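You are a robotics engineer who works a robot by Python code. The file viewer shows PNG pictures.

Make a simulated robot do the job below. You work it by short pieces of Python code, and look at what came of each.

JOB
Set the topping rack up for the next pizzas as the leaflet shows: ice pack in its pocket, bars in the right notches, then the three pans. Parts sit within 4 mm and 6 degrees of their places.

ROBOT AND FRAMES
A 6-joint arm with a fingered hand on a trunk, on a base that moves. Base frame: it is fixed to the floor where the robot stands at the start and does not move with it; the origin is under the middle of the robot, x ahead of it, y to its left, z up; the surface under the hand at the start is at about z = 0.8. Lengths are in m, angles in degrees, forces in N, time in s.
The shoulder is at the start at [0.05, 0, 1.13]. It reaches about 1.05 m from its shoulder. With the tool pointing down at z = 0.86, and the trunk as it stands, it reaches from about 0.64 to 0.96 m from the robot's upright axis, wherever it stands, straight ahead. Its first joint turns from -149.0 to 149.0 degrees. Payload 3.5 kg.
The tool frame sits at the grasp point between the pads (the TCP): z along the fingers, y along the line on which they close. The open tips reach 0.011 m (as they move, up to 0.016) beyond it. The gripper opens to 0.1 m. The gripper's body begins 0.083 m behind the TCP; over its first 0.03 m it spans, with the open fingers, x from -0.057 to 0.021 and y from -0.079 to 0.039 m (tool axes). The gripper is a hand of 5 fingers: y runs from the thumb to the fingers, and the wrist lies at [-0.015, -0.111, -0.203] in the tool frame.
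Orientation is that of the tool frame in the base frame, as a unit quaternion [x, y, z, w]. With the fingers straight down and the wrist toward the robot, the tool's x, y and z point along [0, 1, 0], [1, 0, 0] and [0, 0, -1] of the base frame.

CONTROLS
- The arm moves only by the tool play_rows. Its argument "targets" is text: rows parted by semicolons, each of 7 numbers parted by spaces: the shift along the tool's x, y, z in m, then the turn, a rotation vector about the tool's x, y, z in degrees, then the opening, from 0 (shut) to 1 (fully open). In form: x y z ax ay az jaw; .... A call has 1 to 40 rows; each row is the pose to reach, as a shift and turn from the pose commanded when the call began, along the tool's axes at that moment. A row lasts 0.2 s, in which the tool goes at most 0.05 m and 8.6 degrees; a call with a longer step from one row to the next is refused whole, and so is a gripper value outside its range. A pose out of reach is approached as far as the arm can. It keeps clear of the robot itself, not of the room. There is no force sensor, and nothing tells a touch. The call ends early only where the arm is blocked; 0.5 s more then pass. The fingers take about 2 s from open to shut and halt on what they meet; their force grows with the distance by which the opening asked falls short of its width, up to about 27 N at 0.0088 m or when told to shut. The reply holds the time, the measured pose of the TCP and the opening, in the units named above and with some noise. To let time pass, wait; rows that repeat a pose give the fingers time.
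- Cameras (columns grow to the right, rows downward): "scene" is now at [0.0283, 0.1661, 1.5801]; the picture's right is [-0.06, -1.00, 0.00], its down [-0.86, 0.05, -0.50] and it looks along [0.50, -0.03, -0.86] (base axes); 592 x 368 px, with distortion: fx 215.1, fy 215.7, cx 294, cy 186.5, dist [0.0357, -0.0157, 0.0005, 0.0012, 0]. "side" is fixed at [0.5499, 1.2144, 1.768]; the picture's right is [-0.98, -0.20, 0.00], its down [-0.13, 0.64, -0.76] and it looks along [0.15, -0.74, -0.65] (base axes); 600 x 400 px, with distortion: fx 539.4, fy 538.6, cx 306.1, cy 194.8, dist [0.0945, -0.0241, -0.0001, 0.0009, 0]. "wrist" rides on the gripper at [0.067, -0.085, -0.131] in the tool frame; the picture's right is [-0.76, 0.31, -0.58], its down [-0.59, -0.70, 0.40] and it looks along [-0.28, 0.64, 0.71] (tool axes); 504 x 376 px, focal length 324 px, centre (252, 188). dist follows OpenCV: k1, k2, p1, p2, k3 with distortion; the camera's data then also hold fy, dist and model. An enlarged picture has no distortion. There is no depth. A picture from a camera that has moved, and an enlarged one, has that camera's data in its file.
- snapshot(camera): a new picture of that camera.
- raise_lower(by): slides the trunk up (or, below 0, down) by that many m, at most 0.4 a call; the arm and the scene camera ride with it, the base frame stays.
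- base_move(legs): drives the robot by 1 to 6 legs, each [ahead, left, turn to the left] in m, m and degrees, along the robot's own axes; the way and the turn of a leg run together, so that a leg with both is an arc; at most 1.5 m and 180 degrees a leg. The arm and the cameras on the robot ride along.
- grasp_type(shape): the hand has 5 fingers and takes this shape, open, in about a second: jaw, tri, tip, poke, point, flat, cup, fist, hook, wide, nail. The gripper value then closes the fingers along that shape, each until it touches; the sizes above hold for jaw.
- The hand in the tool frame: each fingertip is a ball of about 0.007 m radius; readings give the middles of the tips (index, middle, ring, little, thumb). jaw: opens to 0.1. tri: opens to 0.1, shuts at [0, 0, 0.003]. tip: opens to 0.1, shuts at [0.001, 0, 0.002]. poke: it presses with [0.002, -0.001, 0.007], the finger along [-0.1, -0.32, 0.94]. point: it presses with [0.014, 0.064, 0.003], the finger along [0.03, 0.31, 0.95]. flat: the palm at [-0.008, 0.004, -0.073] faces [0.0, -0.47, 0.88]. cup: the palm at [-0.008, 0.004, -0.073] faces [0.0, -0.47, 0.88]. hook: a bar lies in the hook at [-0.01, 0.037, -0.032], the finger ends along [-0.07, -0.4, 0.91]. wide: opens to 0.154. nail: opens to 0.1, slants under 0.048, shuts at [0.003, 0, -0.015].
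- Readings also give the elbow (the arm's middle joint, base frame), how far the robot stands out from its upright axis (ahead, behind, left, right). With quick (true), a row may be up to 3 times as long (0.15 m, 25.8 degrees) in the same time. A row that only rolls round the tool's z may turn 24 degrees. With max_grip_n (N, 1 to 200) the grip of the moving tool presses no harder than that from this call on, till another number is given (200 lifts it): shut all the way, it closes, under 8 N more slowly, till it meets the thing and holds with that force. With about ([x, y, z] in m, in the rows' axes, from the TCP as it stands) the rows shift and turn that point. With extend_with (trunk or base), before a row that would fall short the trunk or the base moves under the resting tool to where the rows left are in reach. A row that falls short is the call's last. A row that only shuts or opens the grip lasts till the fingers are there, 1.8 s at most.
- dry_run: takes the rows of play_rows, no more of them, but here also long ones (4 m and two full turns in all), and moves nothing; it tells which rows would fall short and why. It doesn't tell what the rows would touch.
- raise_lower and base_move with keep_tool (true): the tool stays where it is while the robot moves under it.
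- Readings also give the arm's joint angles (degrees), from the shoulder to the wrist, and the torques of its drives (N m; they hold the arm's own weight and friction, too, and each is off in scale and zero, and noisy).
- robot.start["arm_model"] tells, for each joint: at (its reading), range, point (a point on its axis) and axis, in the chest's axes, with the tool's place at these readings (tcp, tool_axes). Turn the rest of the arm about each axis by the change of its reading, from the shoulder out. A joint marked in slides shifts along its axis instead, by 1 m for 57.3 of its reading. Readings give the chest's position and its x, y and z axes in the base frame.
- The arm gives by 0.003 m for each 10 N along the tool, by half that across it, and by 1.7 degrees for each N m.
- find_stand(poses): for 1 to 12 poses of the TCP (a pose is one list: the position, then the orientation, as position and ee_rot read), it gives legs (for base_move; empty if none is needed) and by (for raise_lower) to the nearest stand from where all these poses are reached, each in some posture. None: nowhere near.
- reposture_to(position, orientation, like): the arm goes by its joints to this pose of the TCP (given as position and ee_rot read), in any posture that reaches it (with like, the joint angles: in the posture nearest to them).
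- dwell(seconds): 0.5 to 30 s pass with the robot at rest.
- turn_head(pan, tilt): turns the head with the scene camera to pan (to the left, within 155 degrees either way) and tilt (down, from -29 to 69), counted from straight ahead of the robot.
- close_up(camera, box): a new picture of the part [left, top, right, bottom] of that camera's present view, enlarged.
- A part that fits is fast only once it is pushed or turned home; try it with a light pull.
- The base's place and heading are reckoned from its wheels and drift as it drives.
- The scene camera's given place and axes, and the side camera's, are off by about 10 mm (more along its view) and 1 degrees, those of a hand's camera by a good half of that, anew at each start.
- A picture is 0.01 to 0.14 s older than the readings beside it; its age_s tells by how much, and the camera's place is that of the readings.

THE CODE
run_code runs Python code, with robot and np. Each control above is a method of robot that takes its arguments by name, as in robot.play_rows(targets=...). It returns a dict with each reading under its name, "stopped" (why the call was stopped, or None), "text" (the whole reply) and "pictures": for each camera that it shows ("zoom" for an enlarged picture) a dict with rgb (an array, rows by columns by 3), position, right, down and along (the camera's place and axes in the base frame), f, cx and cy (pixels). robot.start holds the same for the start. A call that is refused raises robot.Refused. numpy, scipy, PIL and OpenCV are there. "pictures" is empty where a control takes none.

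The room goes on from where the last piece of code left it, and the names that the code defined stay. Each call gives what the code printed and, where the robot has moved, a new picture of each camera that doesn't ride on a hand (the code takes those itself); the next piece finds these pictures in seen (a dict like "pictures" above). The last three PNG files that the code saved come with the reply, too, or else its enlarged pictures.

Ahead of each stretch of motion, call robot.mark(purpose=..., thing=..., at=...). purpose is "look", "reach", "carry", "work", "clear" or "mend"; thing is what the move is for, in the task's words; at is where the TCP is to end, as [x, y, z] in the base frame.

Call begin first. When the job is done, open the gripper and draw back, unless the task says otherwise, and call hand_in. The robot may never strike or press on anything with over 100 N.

Request:
begin()

```text
The code runs in /workdir/runs/start0.
time: 0.0
position: [0.7163, -0.193, 1.0918]
ee_rot: [0.707, 0.707, 0.0, 0.0]
finger_gap: 0.0997
shape: jaw
fingertips: [[0.0059, 0.0553, 0.0009], [-0.0112, 0.0572, 0.0035], [-0.0285, 0.0574, 0.0002], [-0.0435, 0.0532, -0.0209], [-0.0002, -0.058, 0.0023]]
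joint angles: [20.5, 105.5, 0.0, 7.8, 12.9, -70.7, -20.9]
joint torques: [0.93, 18.09, 2.35, 9.11, 0.26, 0.71, 0.02]
elbow: [0.5166, -0.1714, 1.2681]
trunk travel left (down, up): [-0.625, 0.085]
robot x, y, heading: [-0.0005, 0.0008, -0.0]
stands out: [0.788, 0.345, 0.31, 0.313]
chest position: [-0.0009, -0.0001, 1.1297]
chest axes: [[1.0, 0.0, 0.0006], [0.0, 1.0, -0.0002], [-0.0006, 0.0002, 1.0]]
head pan, tilt: [-3.2, 59.9]
at 0 s; pictures: scene, side
```

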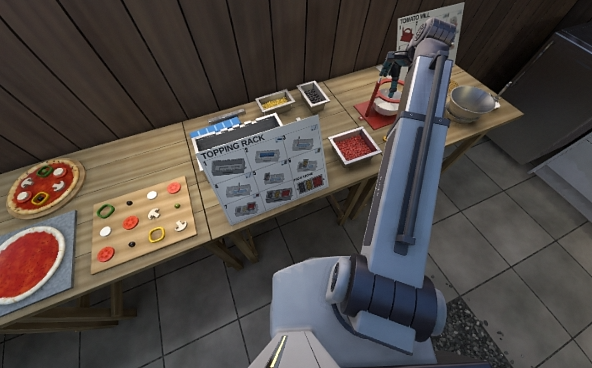

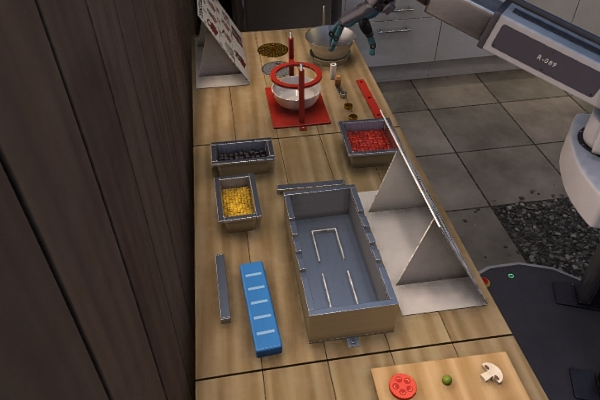

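```python
from PIL import Image
import cv2, json
print(robot.start.keys())
print(robot.start['arm_model'])
def save(p,name,scale=1):
    im=Image.fromarray(np.asarray(p['rgb']).astype(np.uint8))
    if scale!=1: im=im.resize((int(im.width*scale),int(im.height*scale)),Image.LANCZOS)
    im.save(name)
r=robot.close_up(camera='scene',box=[190,105,340,230]); L=r['pictures']['zoom']; print(L['rgb'].shape,{k:v for k,v in L.items() if k!='rgb'})
save(L,'leaf.png',2)
for k,p in robot.start['pictures'].items(): print(k,{a:v for a,v in p.items() if a!='rgb'})
```

```text
dict_keys(['stopped', 'text', 'time', 'position', 'ee_rot', 'finger_gap', 'shape', 'fingertips', 'joint angles', 'joint torques', 'elbow', 'trunk travel left (down, up)', 'robot x, y, heading', 'stands out', 'chest position', 'chest axes', 'head pan, tilt', 'pictures', 'arm_model'])
{'at': [20.49, 105.48, 0.0, 7.79, 12.89, -70.72, -20.93], 'range': [[-147.0, 147.0], [38.0, 138.0], [0.0, 0.0], [0.0, 19.0], [-164.0, 164.0], [-115.0, 115.0], [-172.0, 172.0]], 'point': [[0.0506, -0.0002, -0.1297], [0.0507, -0.0002, 0.0003], [0.3757, -0.1217, 0.0961], [0.5166, -0.1743, 0.1377], [0.5166, -0.1743, 0.1377], [0.6069, -0.208, 0.1643], [0.6459, -0.208, 0.1124]], 'axis': [[-0.0006, 0.0002, -1.0], [-0.35, -0.9368, 0.0], [0.0, 0.0, 0.0], [0.9029, -0.3374, 0.2663], [0.9029, -0.3374, 0.2663], [-0.2855, -0.9339, -0.215], [0.6013, 0.0001, -0.799]], 'slides': [False, False, False, True, False, False, False], 'tcp': [0.7179, -0.193, -0.0387], 'tool_axes': [[0.0001, 1.0, 0.0002], [1.0, -0.0001, -0.0007], [-0.0007, 0.0002, -1.0]]}
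(373, 592, 3) {'position': array([0.0283, 0.1661, 1.5801]), 'right': array([-5.600e-02, -9.984e-01,  2.000e-04]), 'down': array([-0.8636,  0.0484, -0.5018]), 'along': array([ 0.501 , -0.0283, -0.865 ]), 'f': 646.4, 'cx': 382.4, 'cy': 243.1, 'age_s': 0.049}
scene {'position': array([0.0283, 0.1661, 1.5801]), 'right': array([-5.600e-02, -9.984e-01,  2.000e-04]), 'down': array([-0.8636,  0.0484, -0.5018]), 'along': array([ 0.501 , -0.0283, -0.865 ]), 'f': 215.1, 'cx': 294.0, 'cy': 186.5, 'fy': 215.7, 'dist': array([ 0.0357, -0.0157,  0.0005,  0.0012,  0.    ]), 'model': 'radial', 'age_s': 0.049}
wrist {'position': array([ 0.6317, -0.1253,  1.2225]), 'right': array([ 0.3056, -0.7577,  0.5766]), 'down': array([-0.7039, -0.5876, -0.3992]), 'along': array([ 0.6412, -0.2839, -0.7129]), 'f': 324.5, 'cx': 252.0, 'cy': 188.0, 'age_s': 0.042}
side {'position': array([0.5499, 1.2144, 1.768 ]), 'right': array([-0.9789, -0.2043,  0.    ]), 'down': array([-0.1332,  0.6382, -0.7582]), 'along': array([ 0.1549, -0.7422, -0.652 ]), 'f': 539.4, 'cx': 306.1, 'cy': 194.8, 'fy': 538.6, 'dist': array([ 0.0945, -0.0241, -0.0001,  0.0009,  0.    ]), 'model': 'radial', 'age_s': 0.06}
at 0 s; pictures: leaf.png
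```

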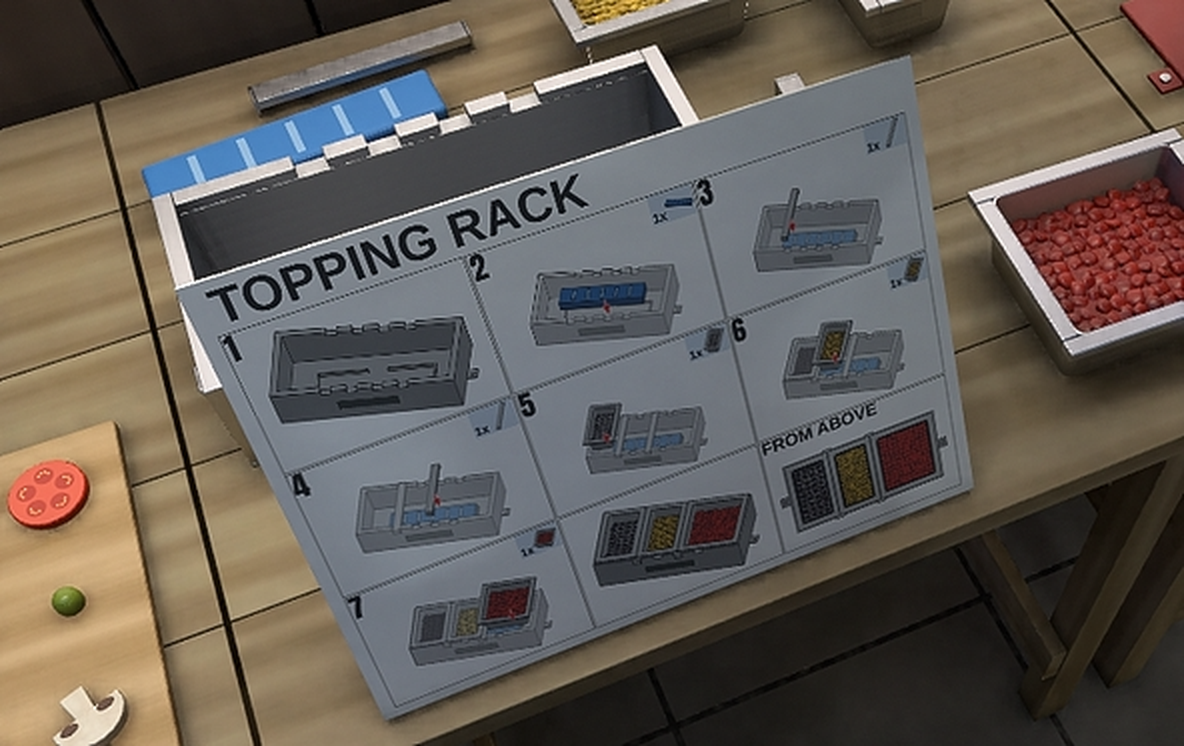

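```python
Z={}
def zoom(cam,box,name=None,scale=2):
    r=robot.close_up(camera=cam,box=box); p=r['pictures']['zoom']
    if name: save(p,name,scale); Z[name]=p
    return p
zoom('scene',[205,150,270,195],'z1.png');zoom('scene',[258,125,323,170],'z2.png');zoom('scene',[268,160,333,205],'z3.png')
print(Z['z1.png']['f'],Z['z1.png']['rgb'].shape)
```

```text
1790.6 (373, 592, 3)
at 0 s; pictures: z1.png, z2.png, z3.png
```

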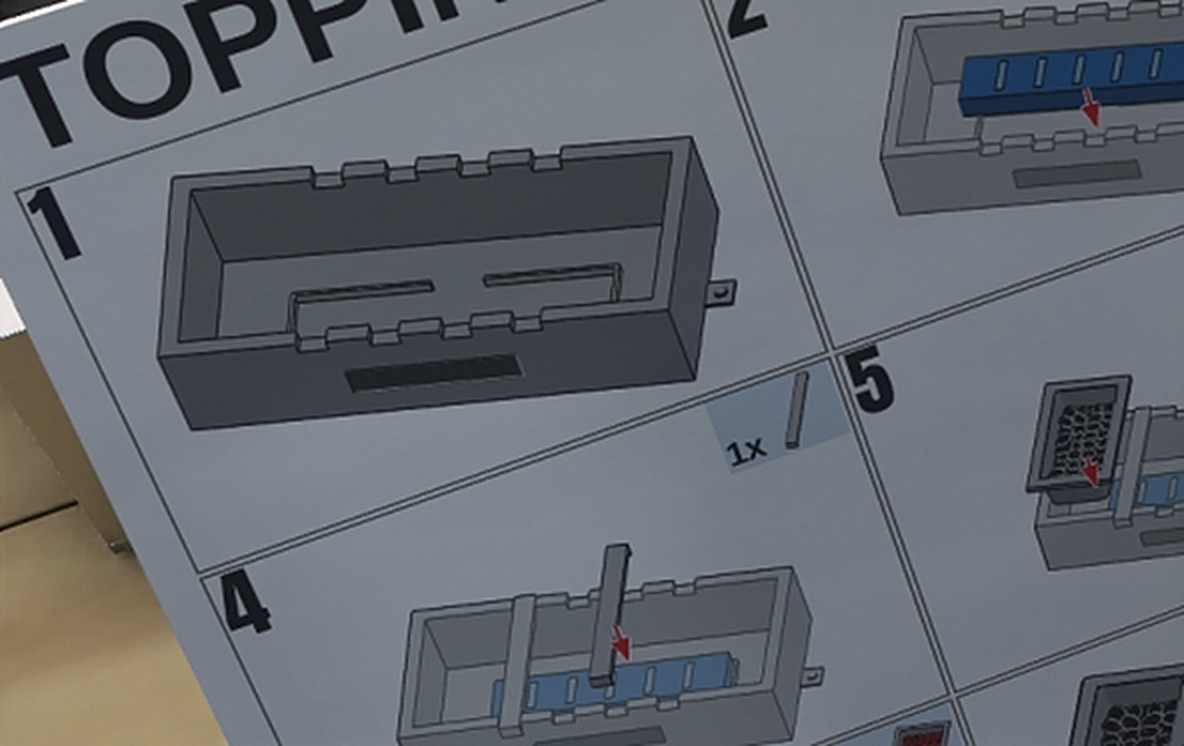

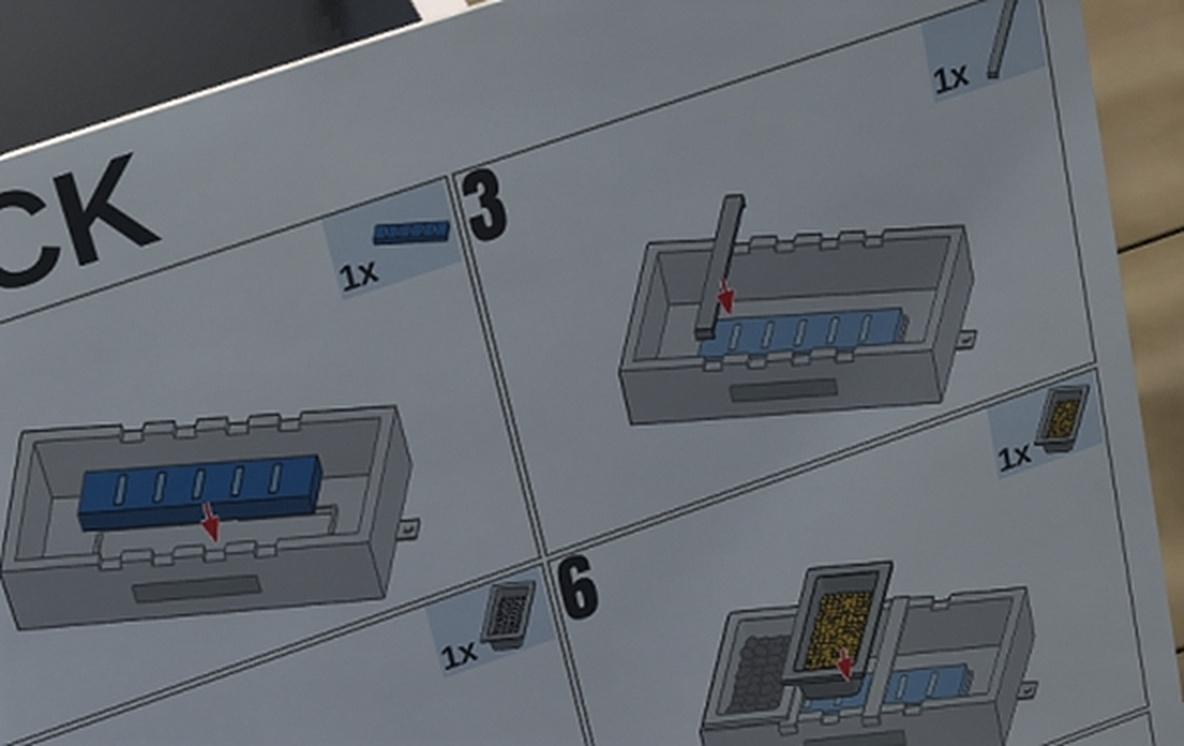

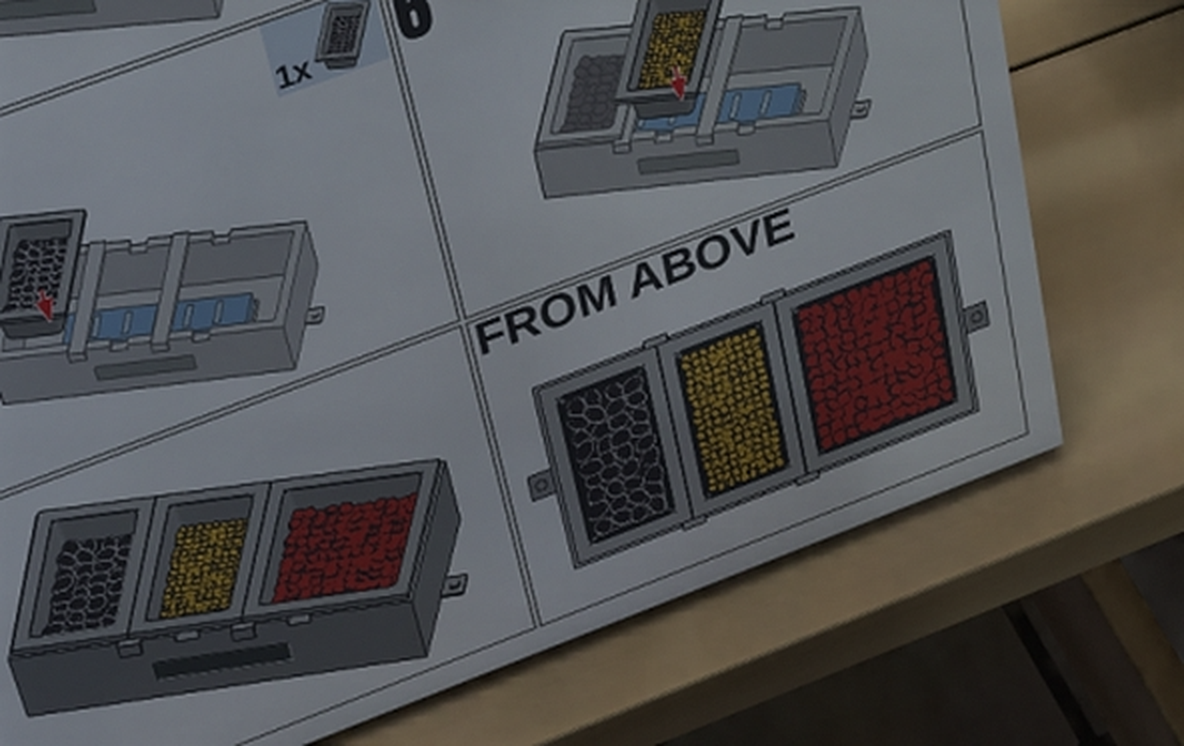

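```python
zoom('side',[200,170,440,370],'s1.png');zoom('side',[195,100,405,240],'s2.png');zoom('scene',[180,70,340,170],'c1.png')
print(Z['s1.png']['f'],Z['s1.png']['rgb'].shape)
```

```text
1074.5 (396, 600, 3)
at 0 s; pictures: s1.png, s2.png, c1.png
```

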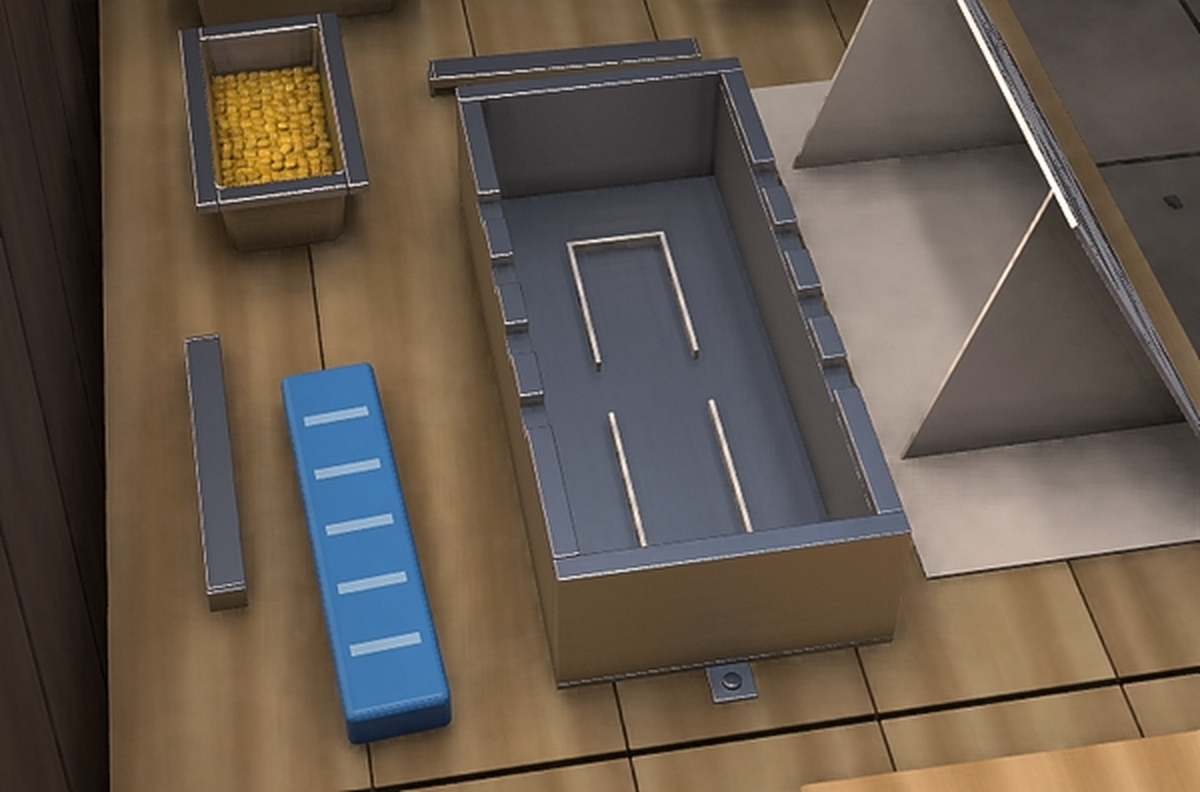

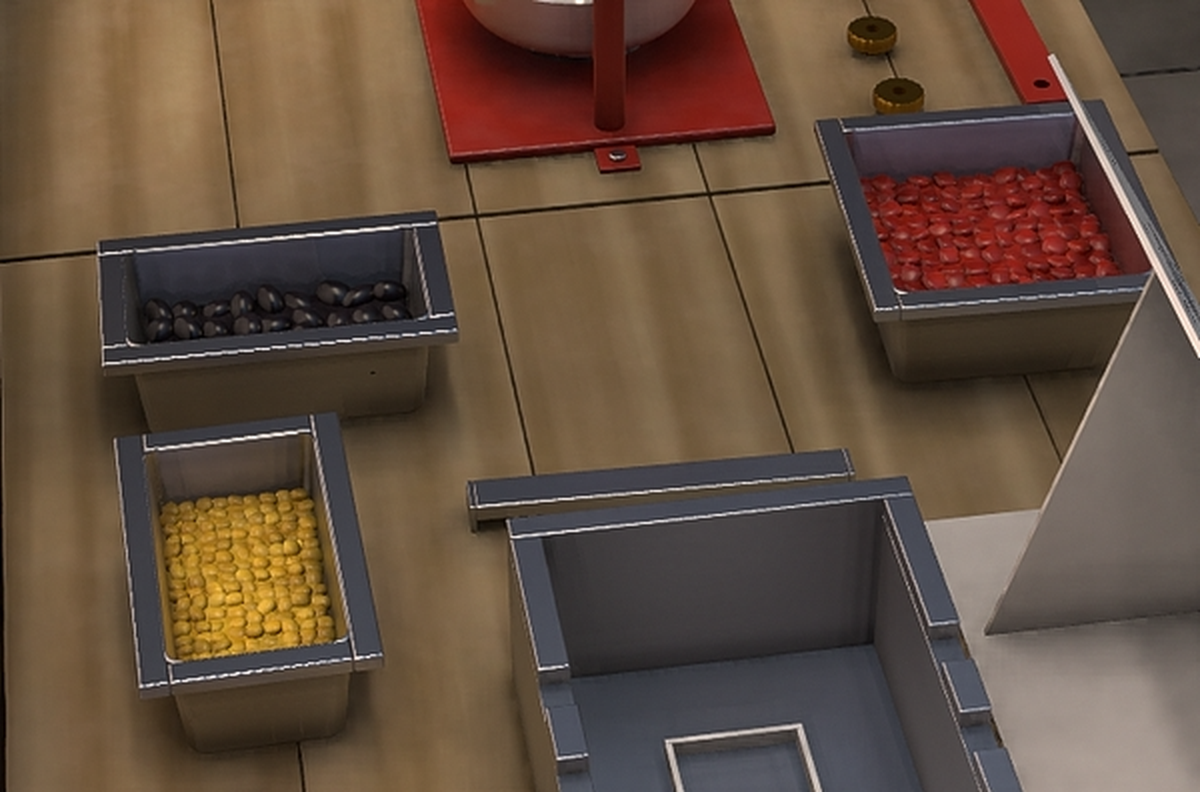

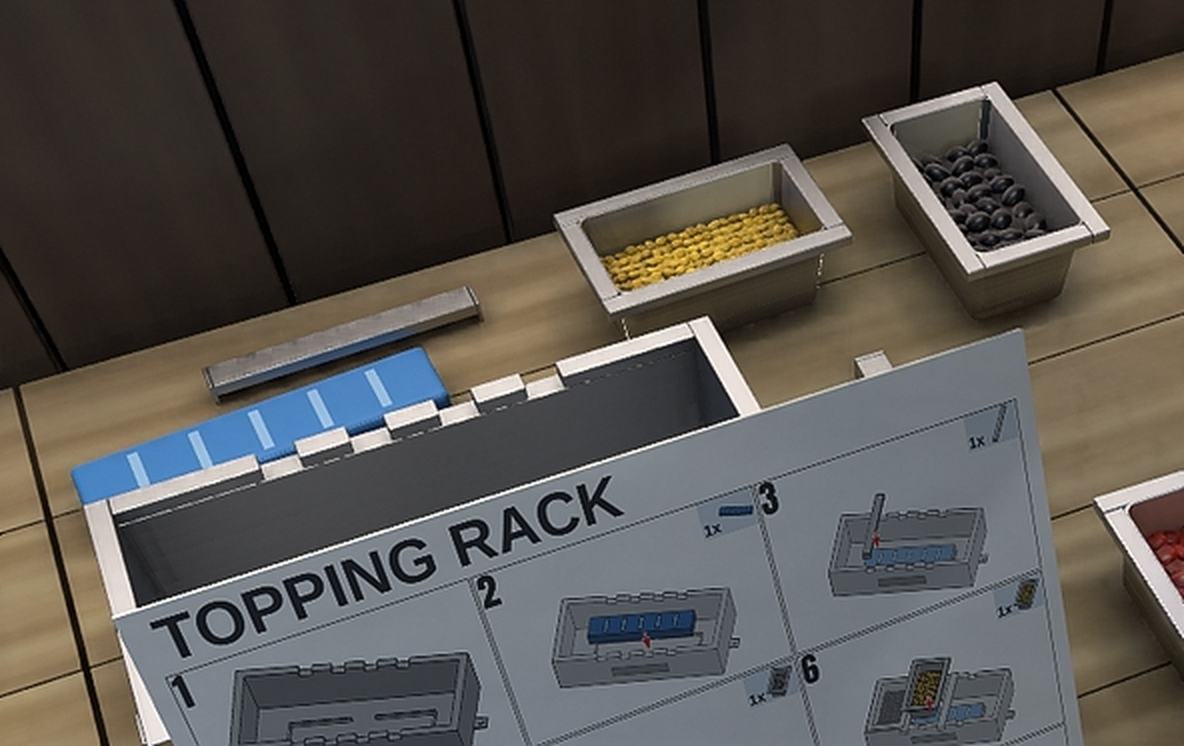

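```python
from scipy.spatial.transform import Rotation as Rot
def ray(p,u,v,scale=2):
    u=(u+0.5)/scale-0.5; v=(v+0.5)/scale-0.5
    x=(u-p['cx'])/p['f']; y=(v-p['cy'])/p.get('fy',p['f'])
    if 'dist' in p and p['dist'] is not None:
        q=cv2.undistortPoints(np.array([[[x,y]]],float),np.eye(3),np.array(p['dist'],float))[0,0]; x,y=q
    d=x*np.array(p['right'])+y*np.array(p['down'])+np.array(p['along'])
    return np.array(p['position'],float),d/np.linalg.norm(d)
def tri(*rs):
    A=np.zeros((3,3));b=np.zeros(3)
    for o,d in rs:
        M=np.eye(3)-np.outer(d,d);A+=M;b+=M@o
    X=np.linalg.solve(A,b)
    return X,max(np.linalg.norm(np.cross(X-o,d)) for o,d in rs)
def onz(r,z):
    o,d=r; return o+d*(z-o[2])/d[2]
np.set_printoptions(precision=4,suppress=True,linewidth=160)
c1,s1,s2=Z['c1.png'],Z['s1.png'],Z['s2.png']
M={'rack far right':((c1,708,317),(s1,457,87)),'rack far left':((c1,83,505),(s1,556,576)),
'corn FL':((c1,554,214),(s2,140,687)),'corn FR':((c1,789,144),(s2,114,438)),'corn NR':((c1,852,233),(s2,335,412)),'corn NL':((c1,609,308),(s2,383,657)),
'ol FL':((c1,863,118),(s2,103,364)),'ol FR':((c1,995,82),(s2,97,241)),'ol NR':((c1,1110,229),(s2,436,211)),'ol NL':((c1,969,272),(s2,459,333)),
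'red FL':((c1,1094,497),(s2,873,311)),
'bar FL':((c1,203,369),(s1,208,591)),'bar FR':((c1,469,287),(s1,185,339)),
'ice FR':((c1,424,347),(s1,282,378)),'ice FL':((c1,71,467),(s1,346,718)),
'bar2 FR':((c1,882,351),(s2,468,482)),
'leaf TR':((c1,1022,329),(s2,1053,56)),'leaf TL':((c1,112,615),(s1,1075,226))}
for k,(a,b) in M.items(): print(k,*tri(ray(*a),ray(*b)))
w=robot.snapshot(camera='wrist')['pictures']['wrist']; save(w,'w0.png',2); Z['w0.png']=w
zoom('side',[320,0,410,60],'h1.png');zoom('scene',[365,35,435,105],'h2.png')
```

```text
rack far right [0.8203 0.207  0.8881] 0.0046548805017418505
rack far left [0.6835 0.566  0.8896] 0.005059157614094134
corn FL [0.9612 0.3125 0.8567] 0.006165336027663634
corn FR [1.0291 0.1497 0.8556] 0.005443572741386446
corn NR [0.9304 0.1111 0.8576] 0.005489008306394797
corn NL [0.8628 0.2736 0.8588] 0.007034075990609604
ol FL [1.0534 0.0961 0.8565] 0.005730322013485042
ol FR [ 1.0908 -0.0026  0.8562] 0.005052897232736895
ol NR [ 0.9252 -0.063   0.8576] 0.0051549648828611485
ol NL [0.8879 0.0363 0.8569] 0.005759514907214328
red FL [ 0.6875 -0.0203  0.8578] 0.004057606778770877
bar FL [0.8788 0.5538 0.8086] 0.005987396004550916
bar FR [0.9517 0.379  0.8078] 0.005393006751516827
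ice FR [0.8825 0.4038 0.8163] 0.006283956278311333
ice FL [0.7823 0.6208 0.8187] 0.006812379520690972
bar2 FR [0.8704 0.0939 0.8094] 0.00515674537098637
leaf TR [0.6074 0.0516 1.0599] 0.0035770876164572907
leaf TL [0.4582 0.4442 1.0612] 0.0048282975855231895
at 0 s; pictures: w0.png, h1.png, h2.png
```

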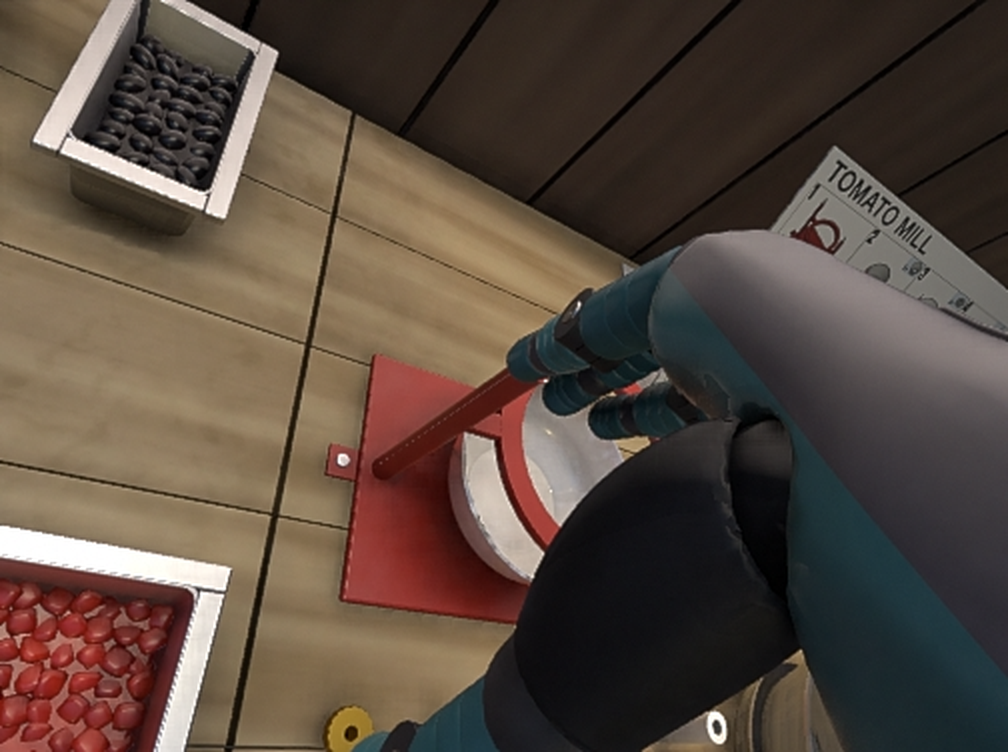

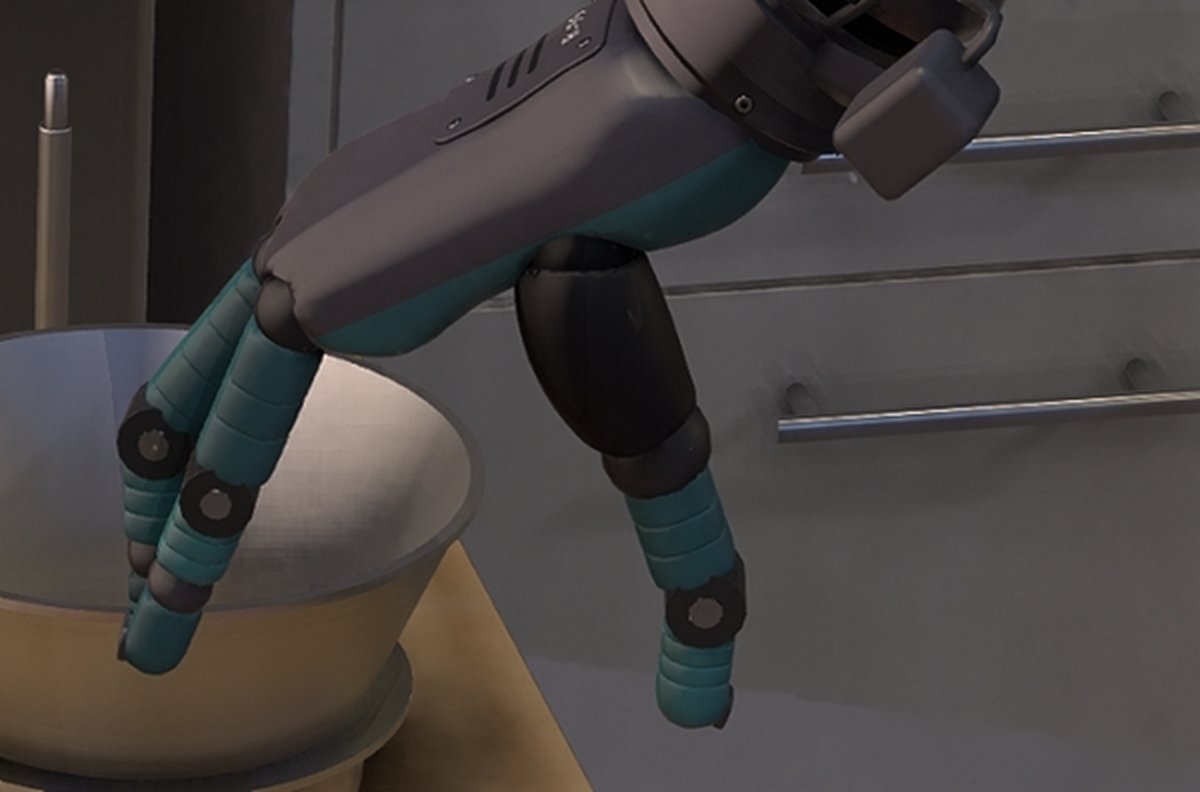

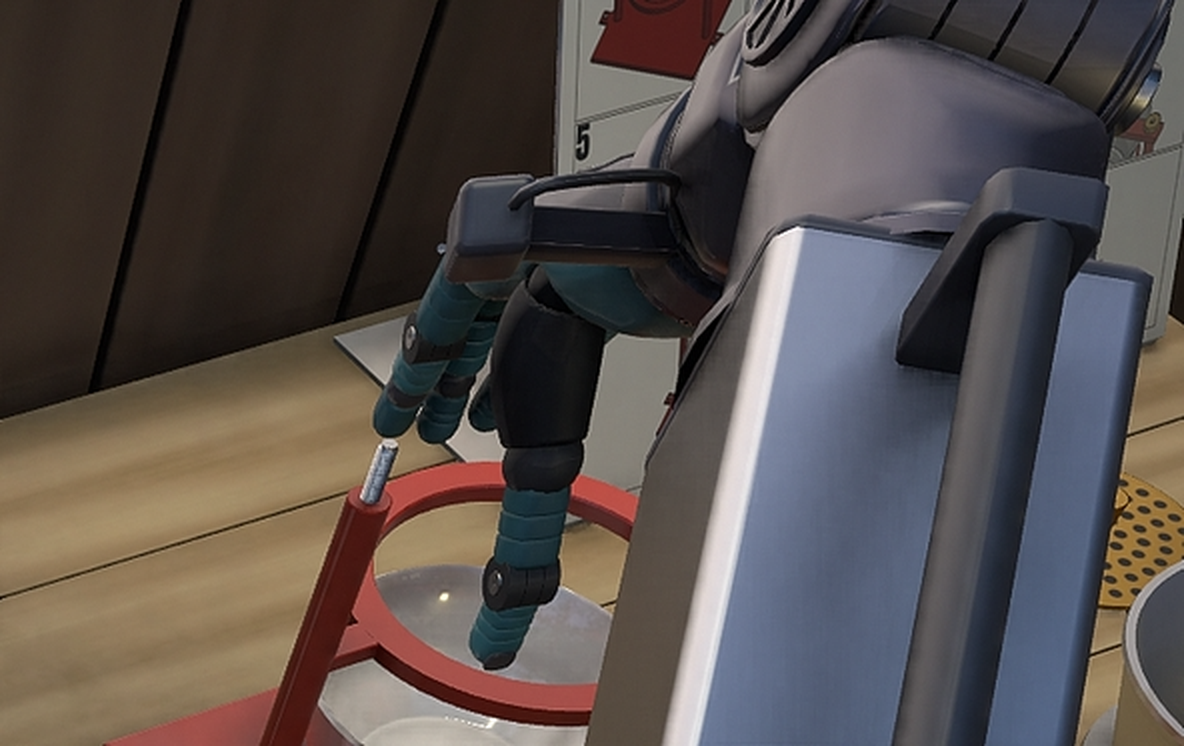

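```python
zoom('side',[360,0,600,160],'a1.png');zoom('scene',[330,10,500,200],'a2.png');zoom('side',[400,130,600,400],'a3.png')
```

```text
at 0 s; pictures: a1.png, a2.png, a3.png
```

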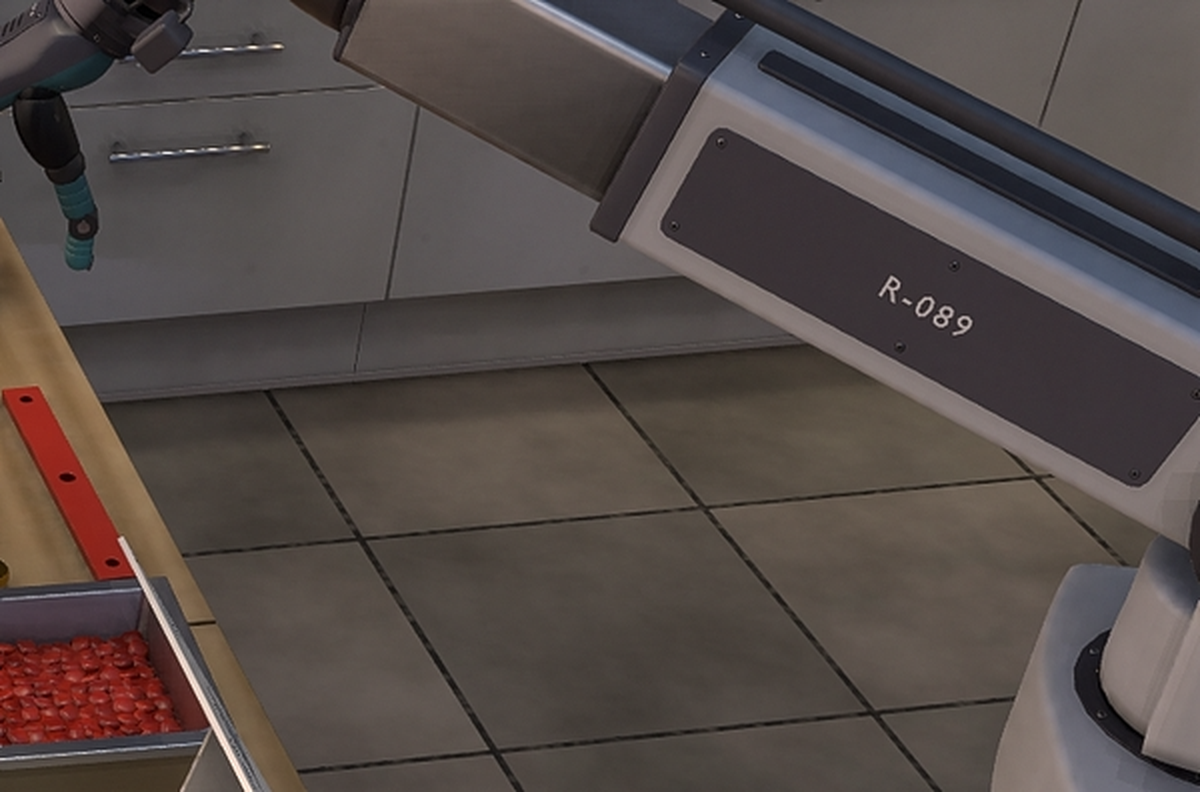

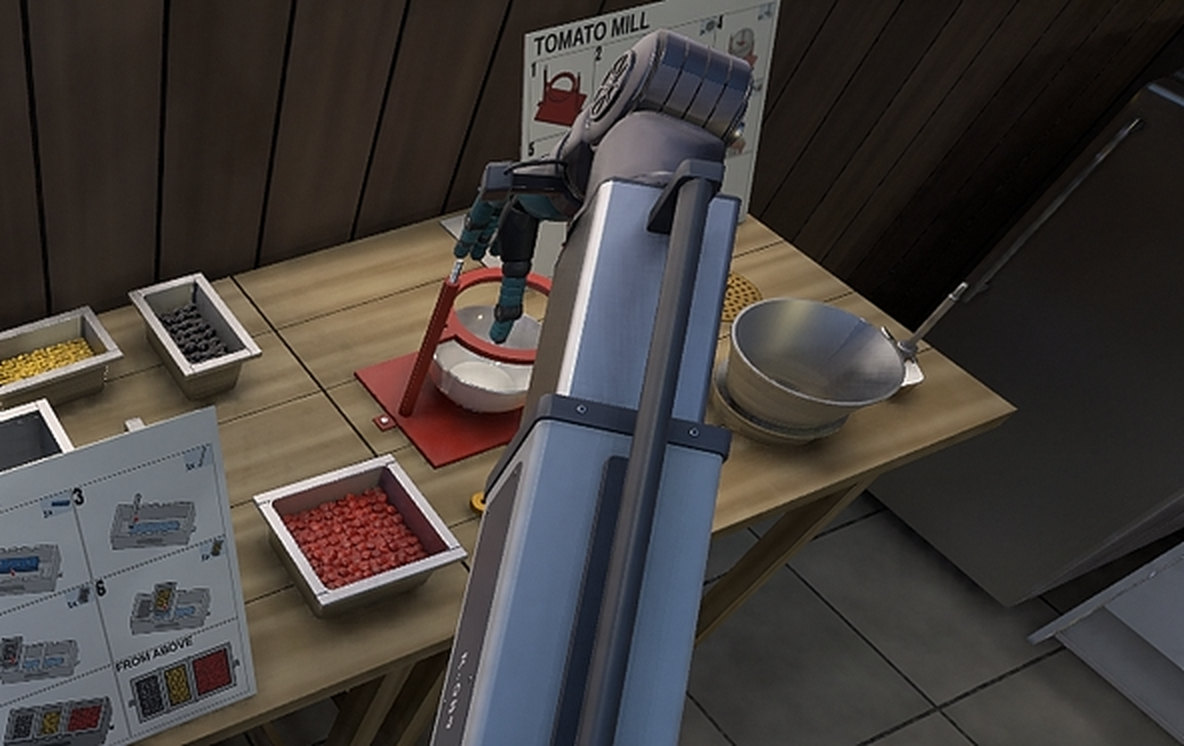

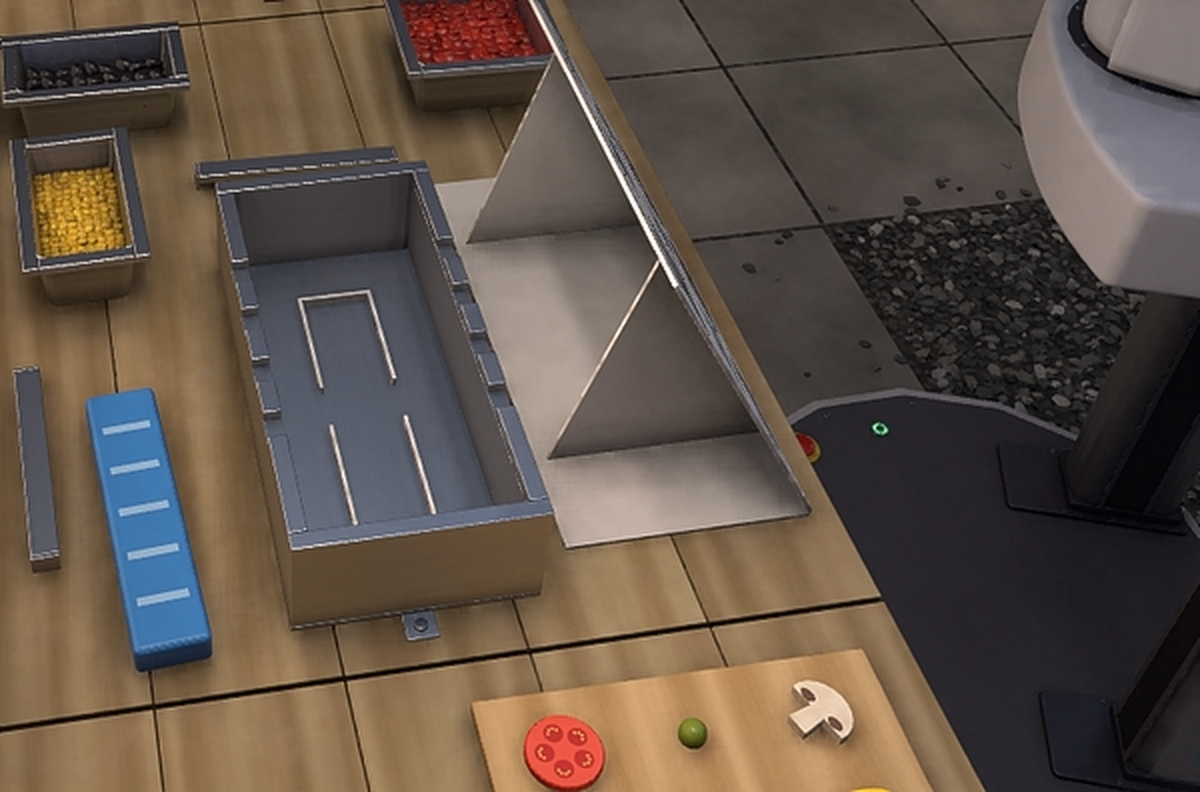

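```python
zoom('scene',[250,72,340,122],'c2.png');zoom('scene',[320,118,392,172],'c3.png');zoom('side',[200,132,290,238],'s3.png')
```

```text
at 0 s; pictures: c2.png, c3.png, s3.png
```

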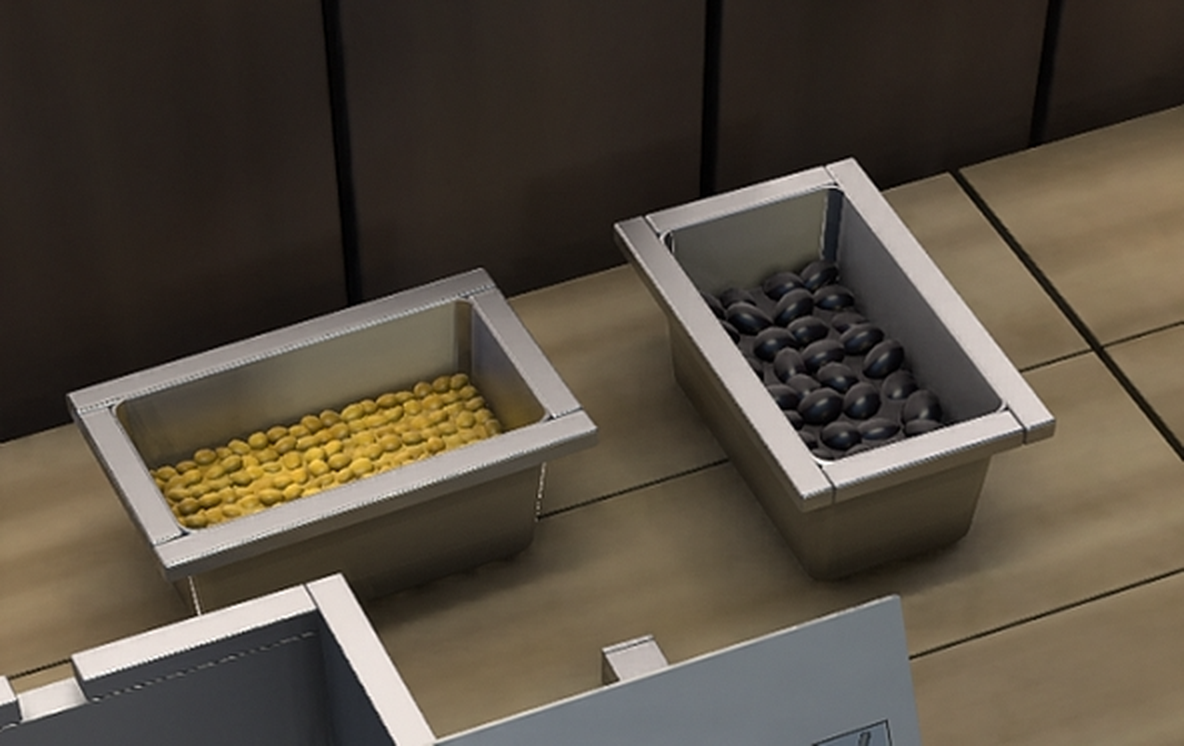

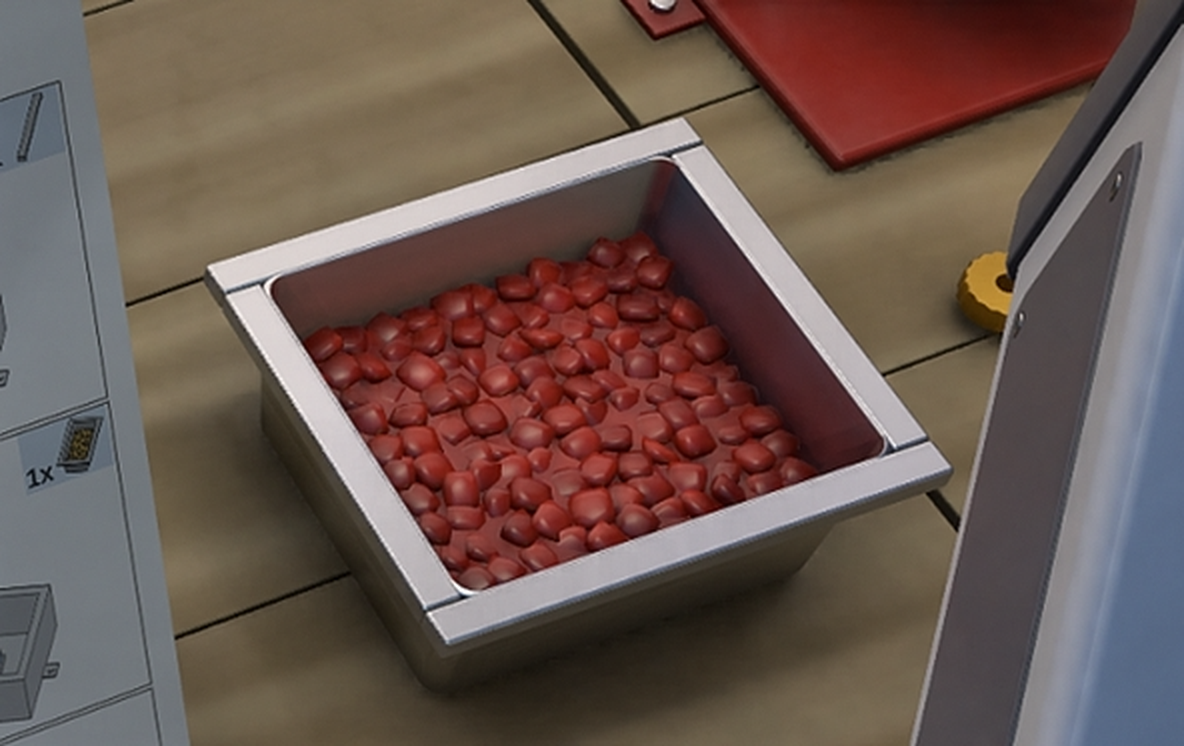

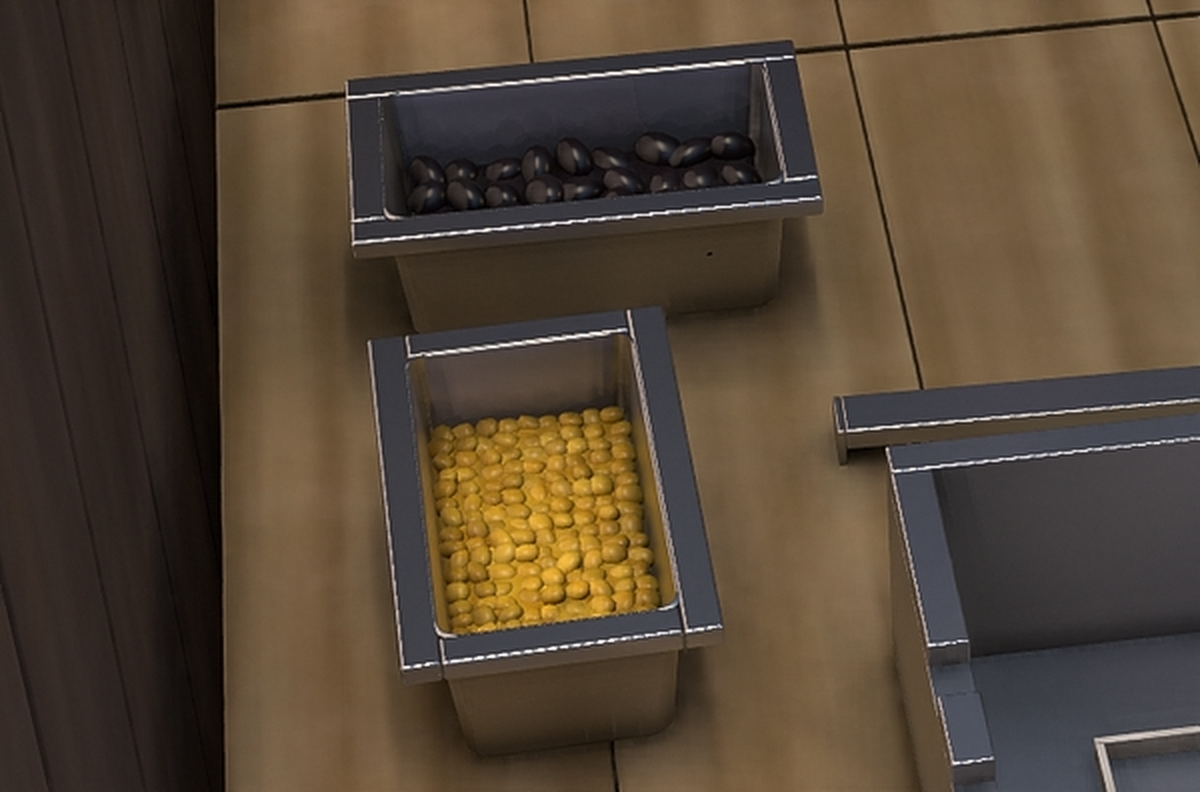

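```python
zoom('side',[295,105,405,175],'s4.png');zoom('side',[270,175,400,265],'s5.png');zoom('side',[280,260,410,352],'s6.png')
```

```text
at 0 s; pictures: s4.png, s5.png, s6.png
```

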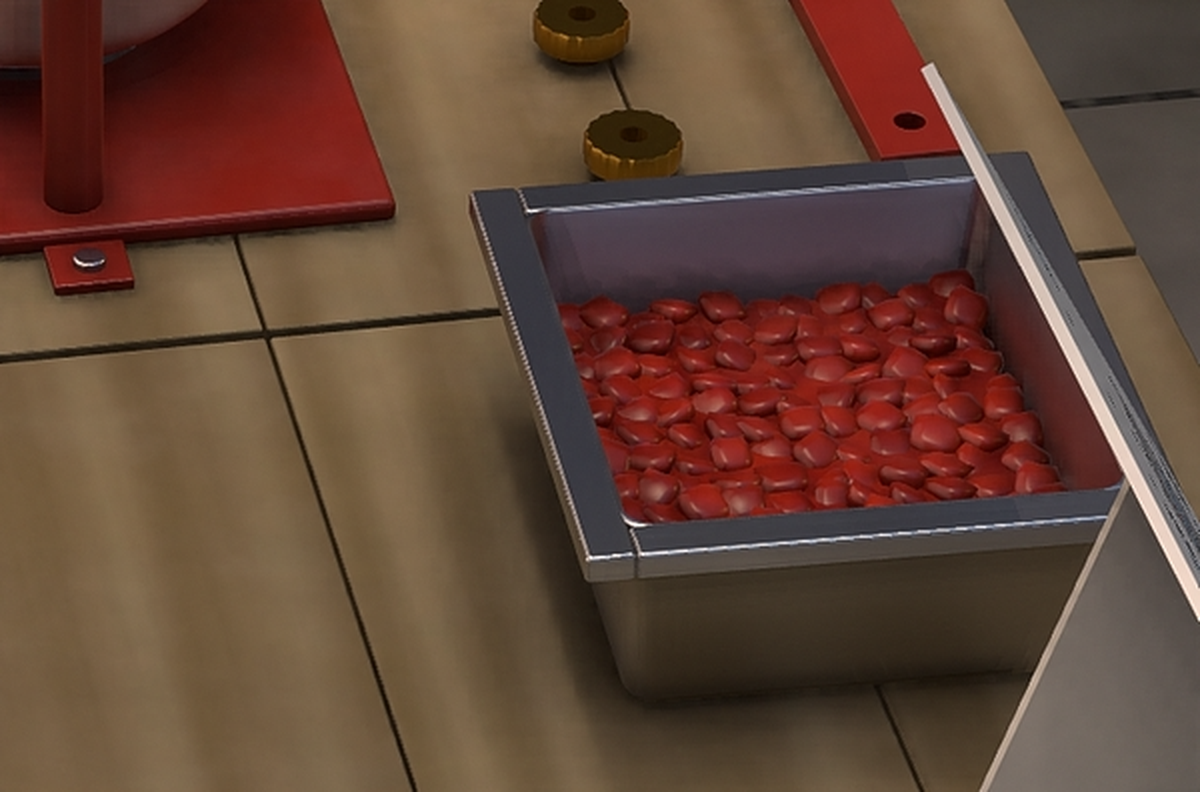

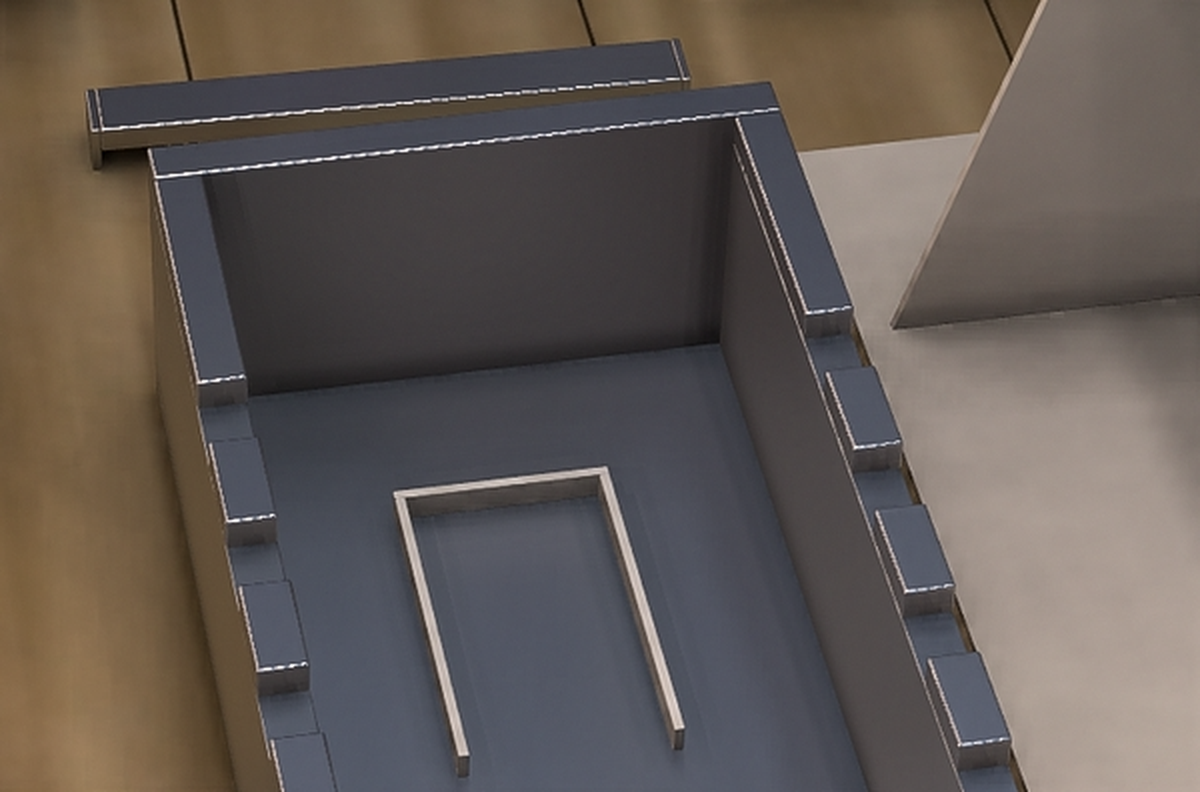

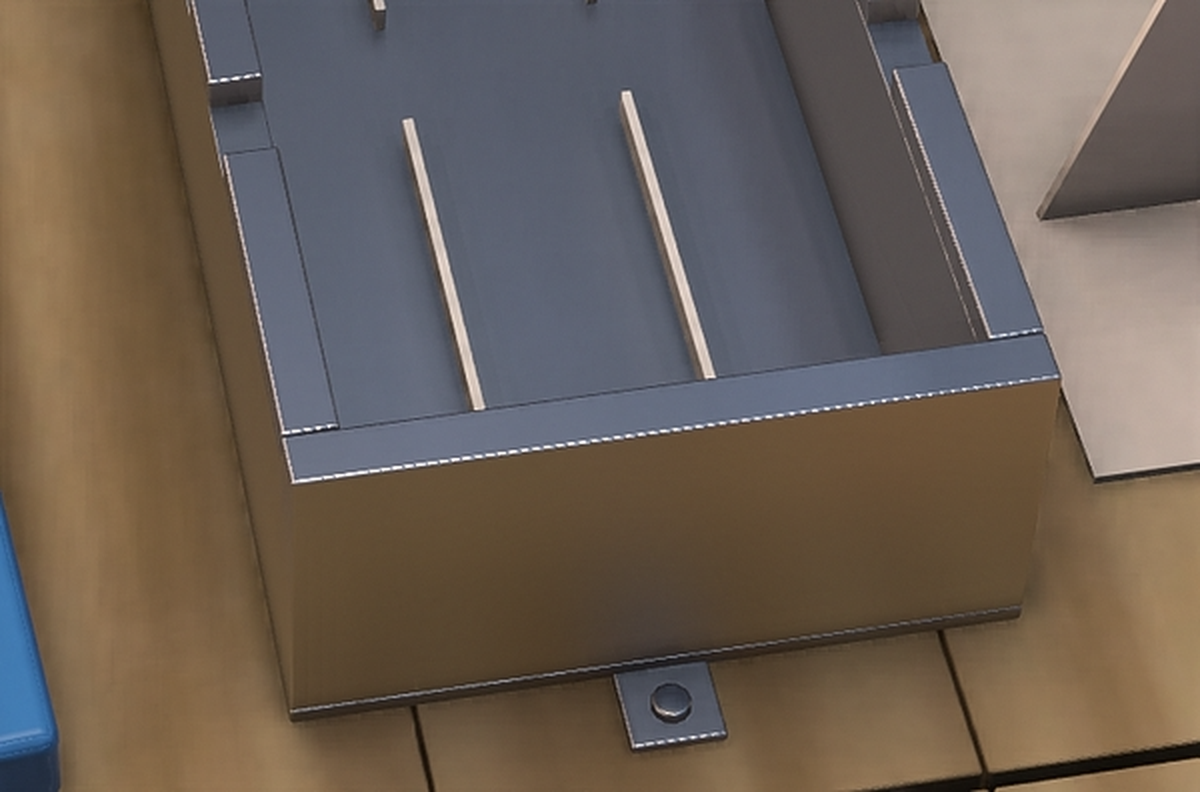

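```python
zoom('scene',[184,102,264,156],'c4.png');zoom('side',[200,248,300,362],'s7.png');zoom('scene',[100,165,260,265],'c5.png')
```

```text
at 0 s; pictures: c4.png, s7.png, c5.png
```

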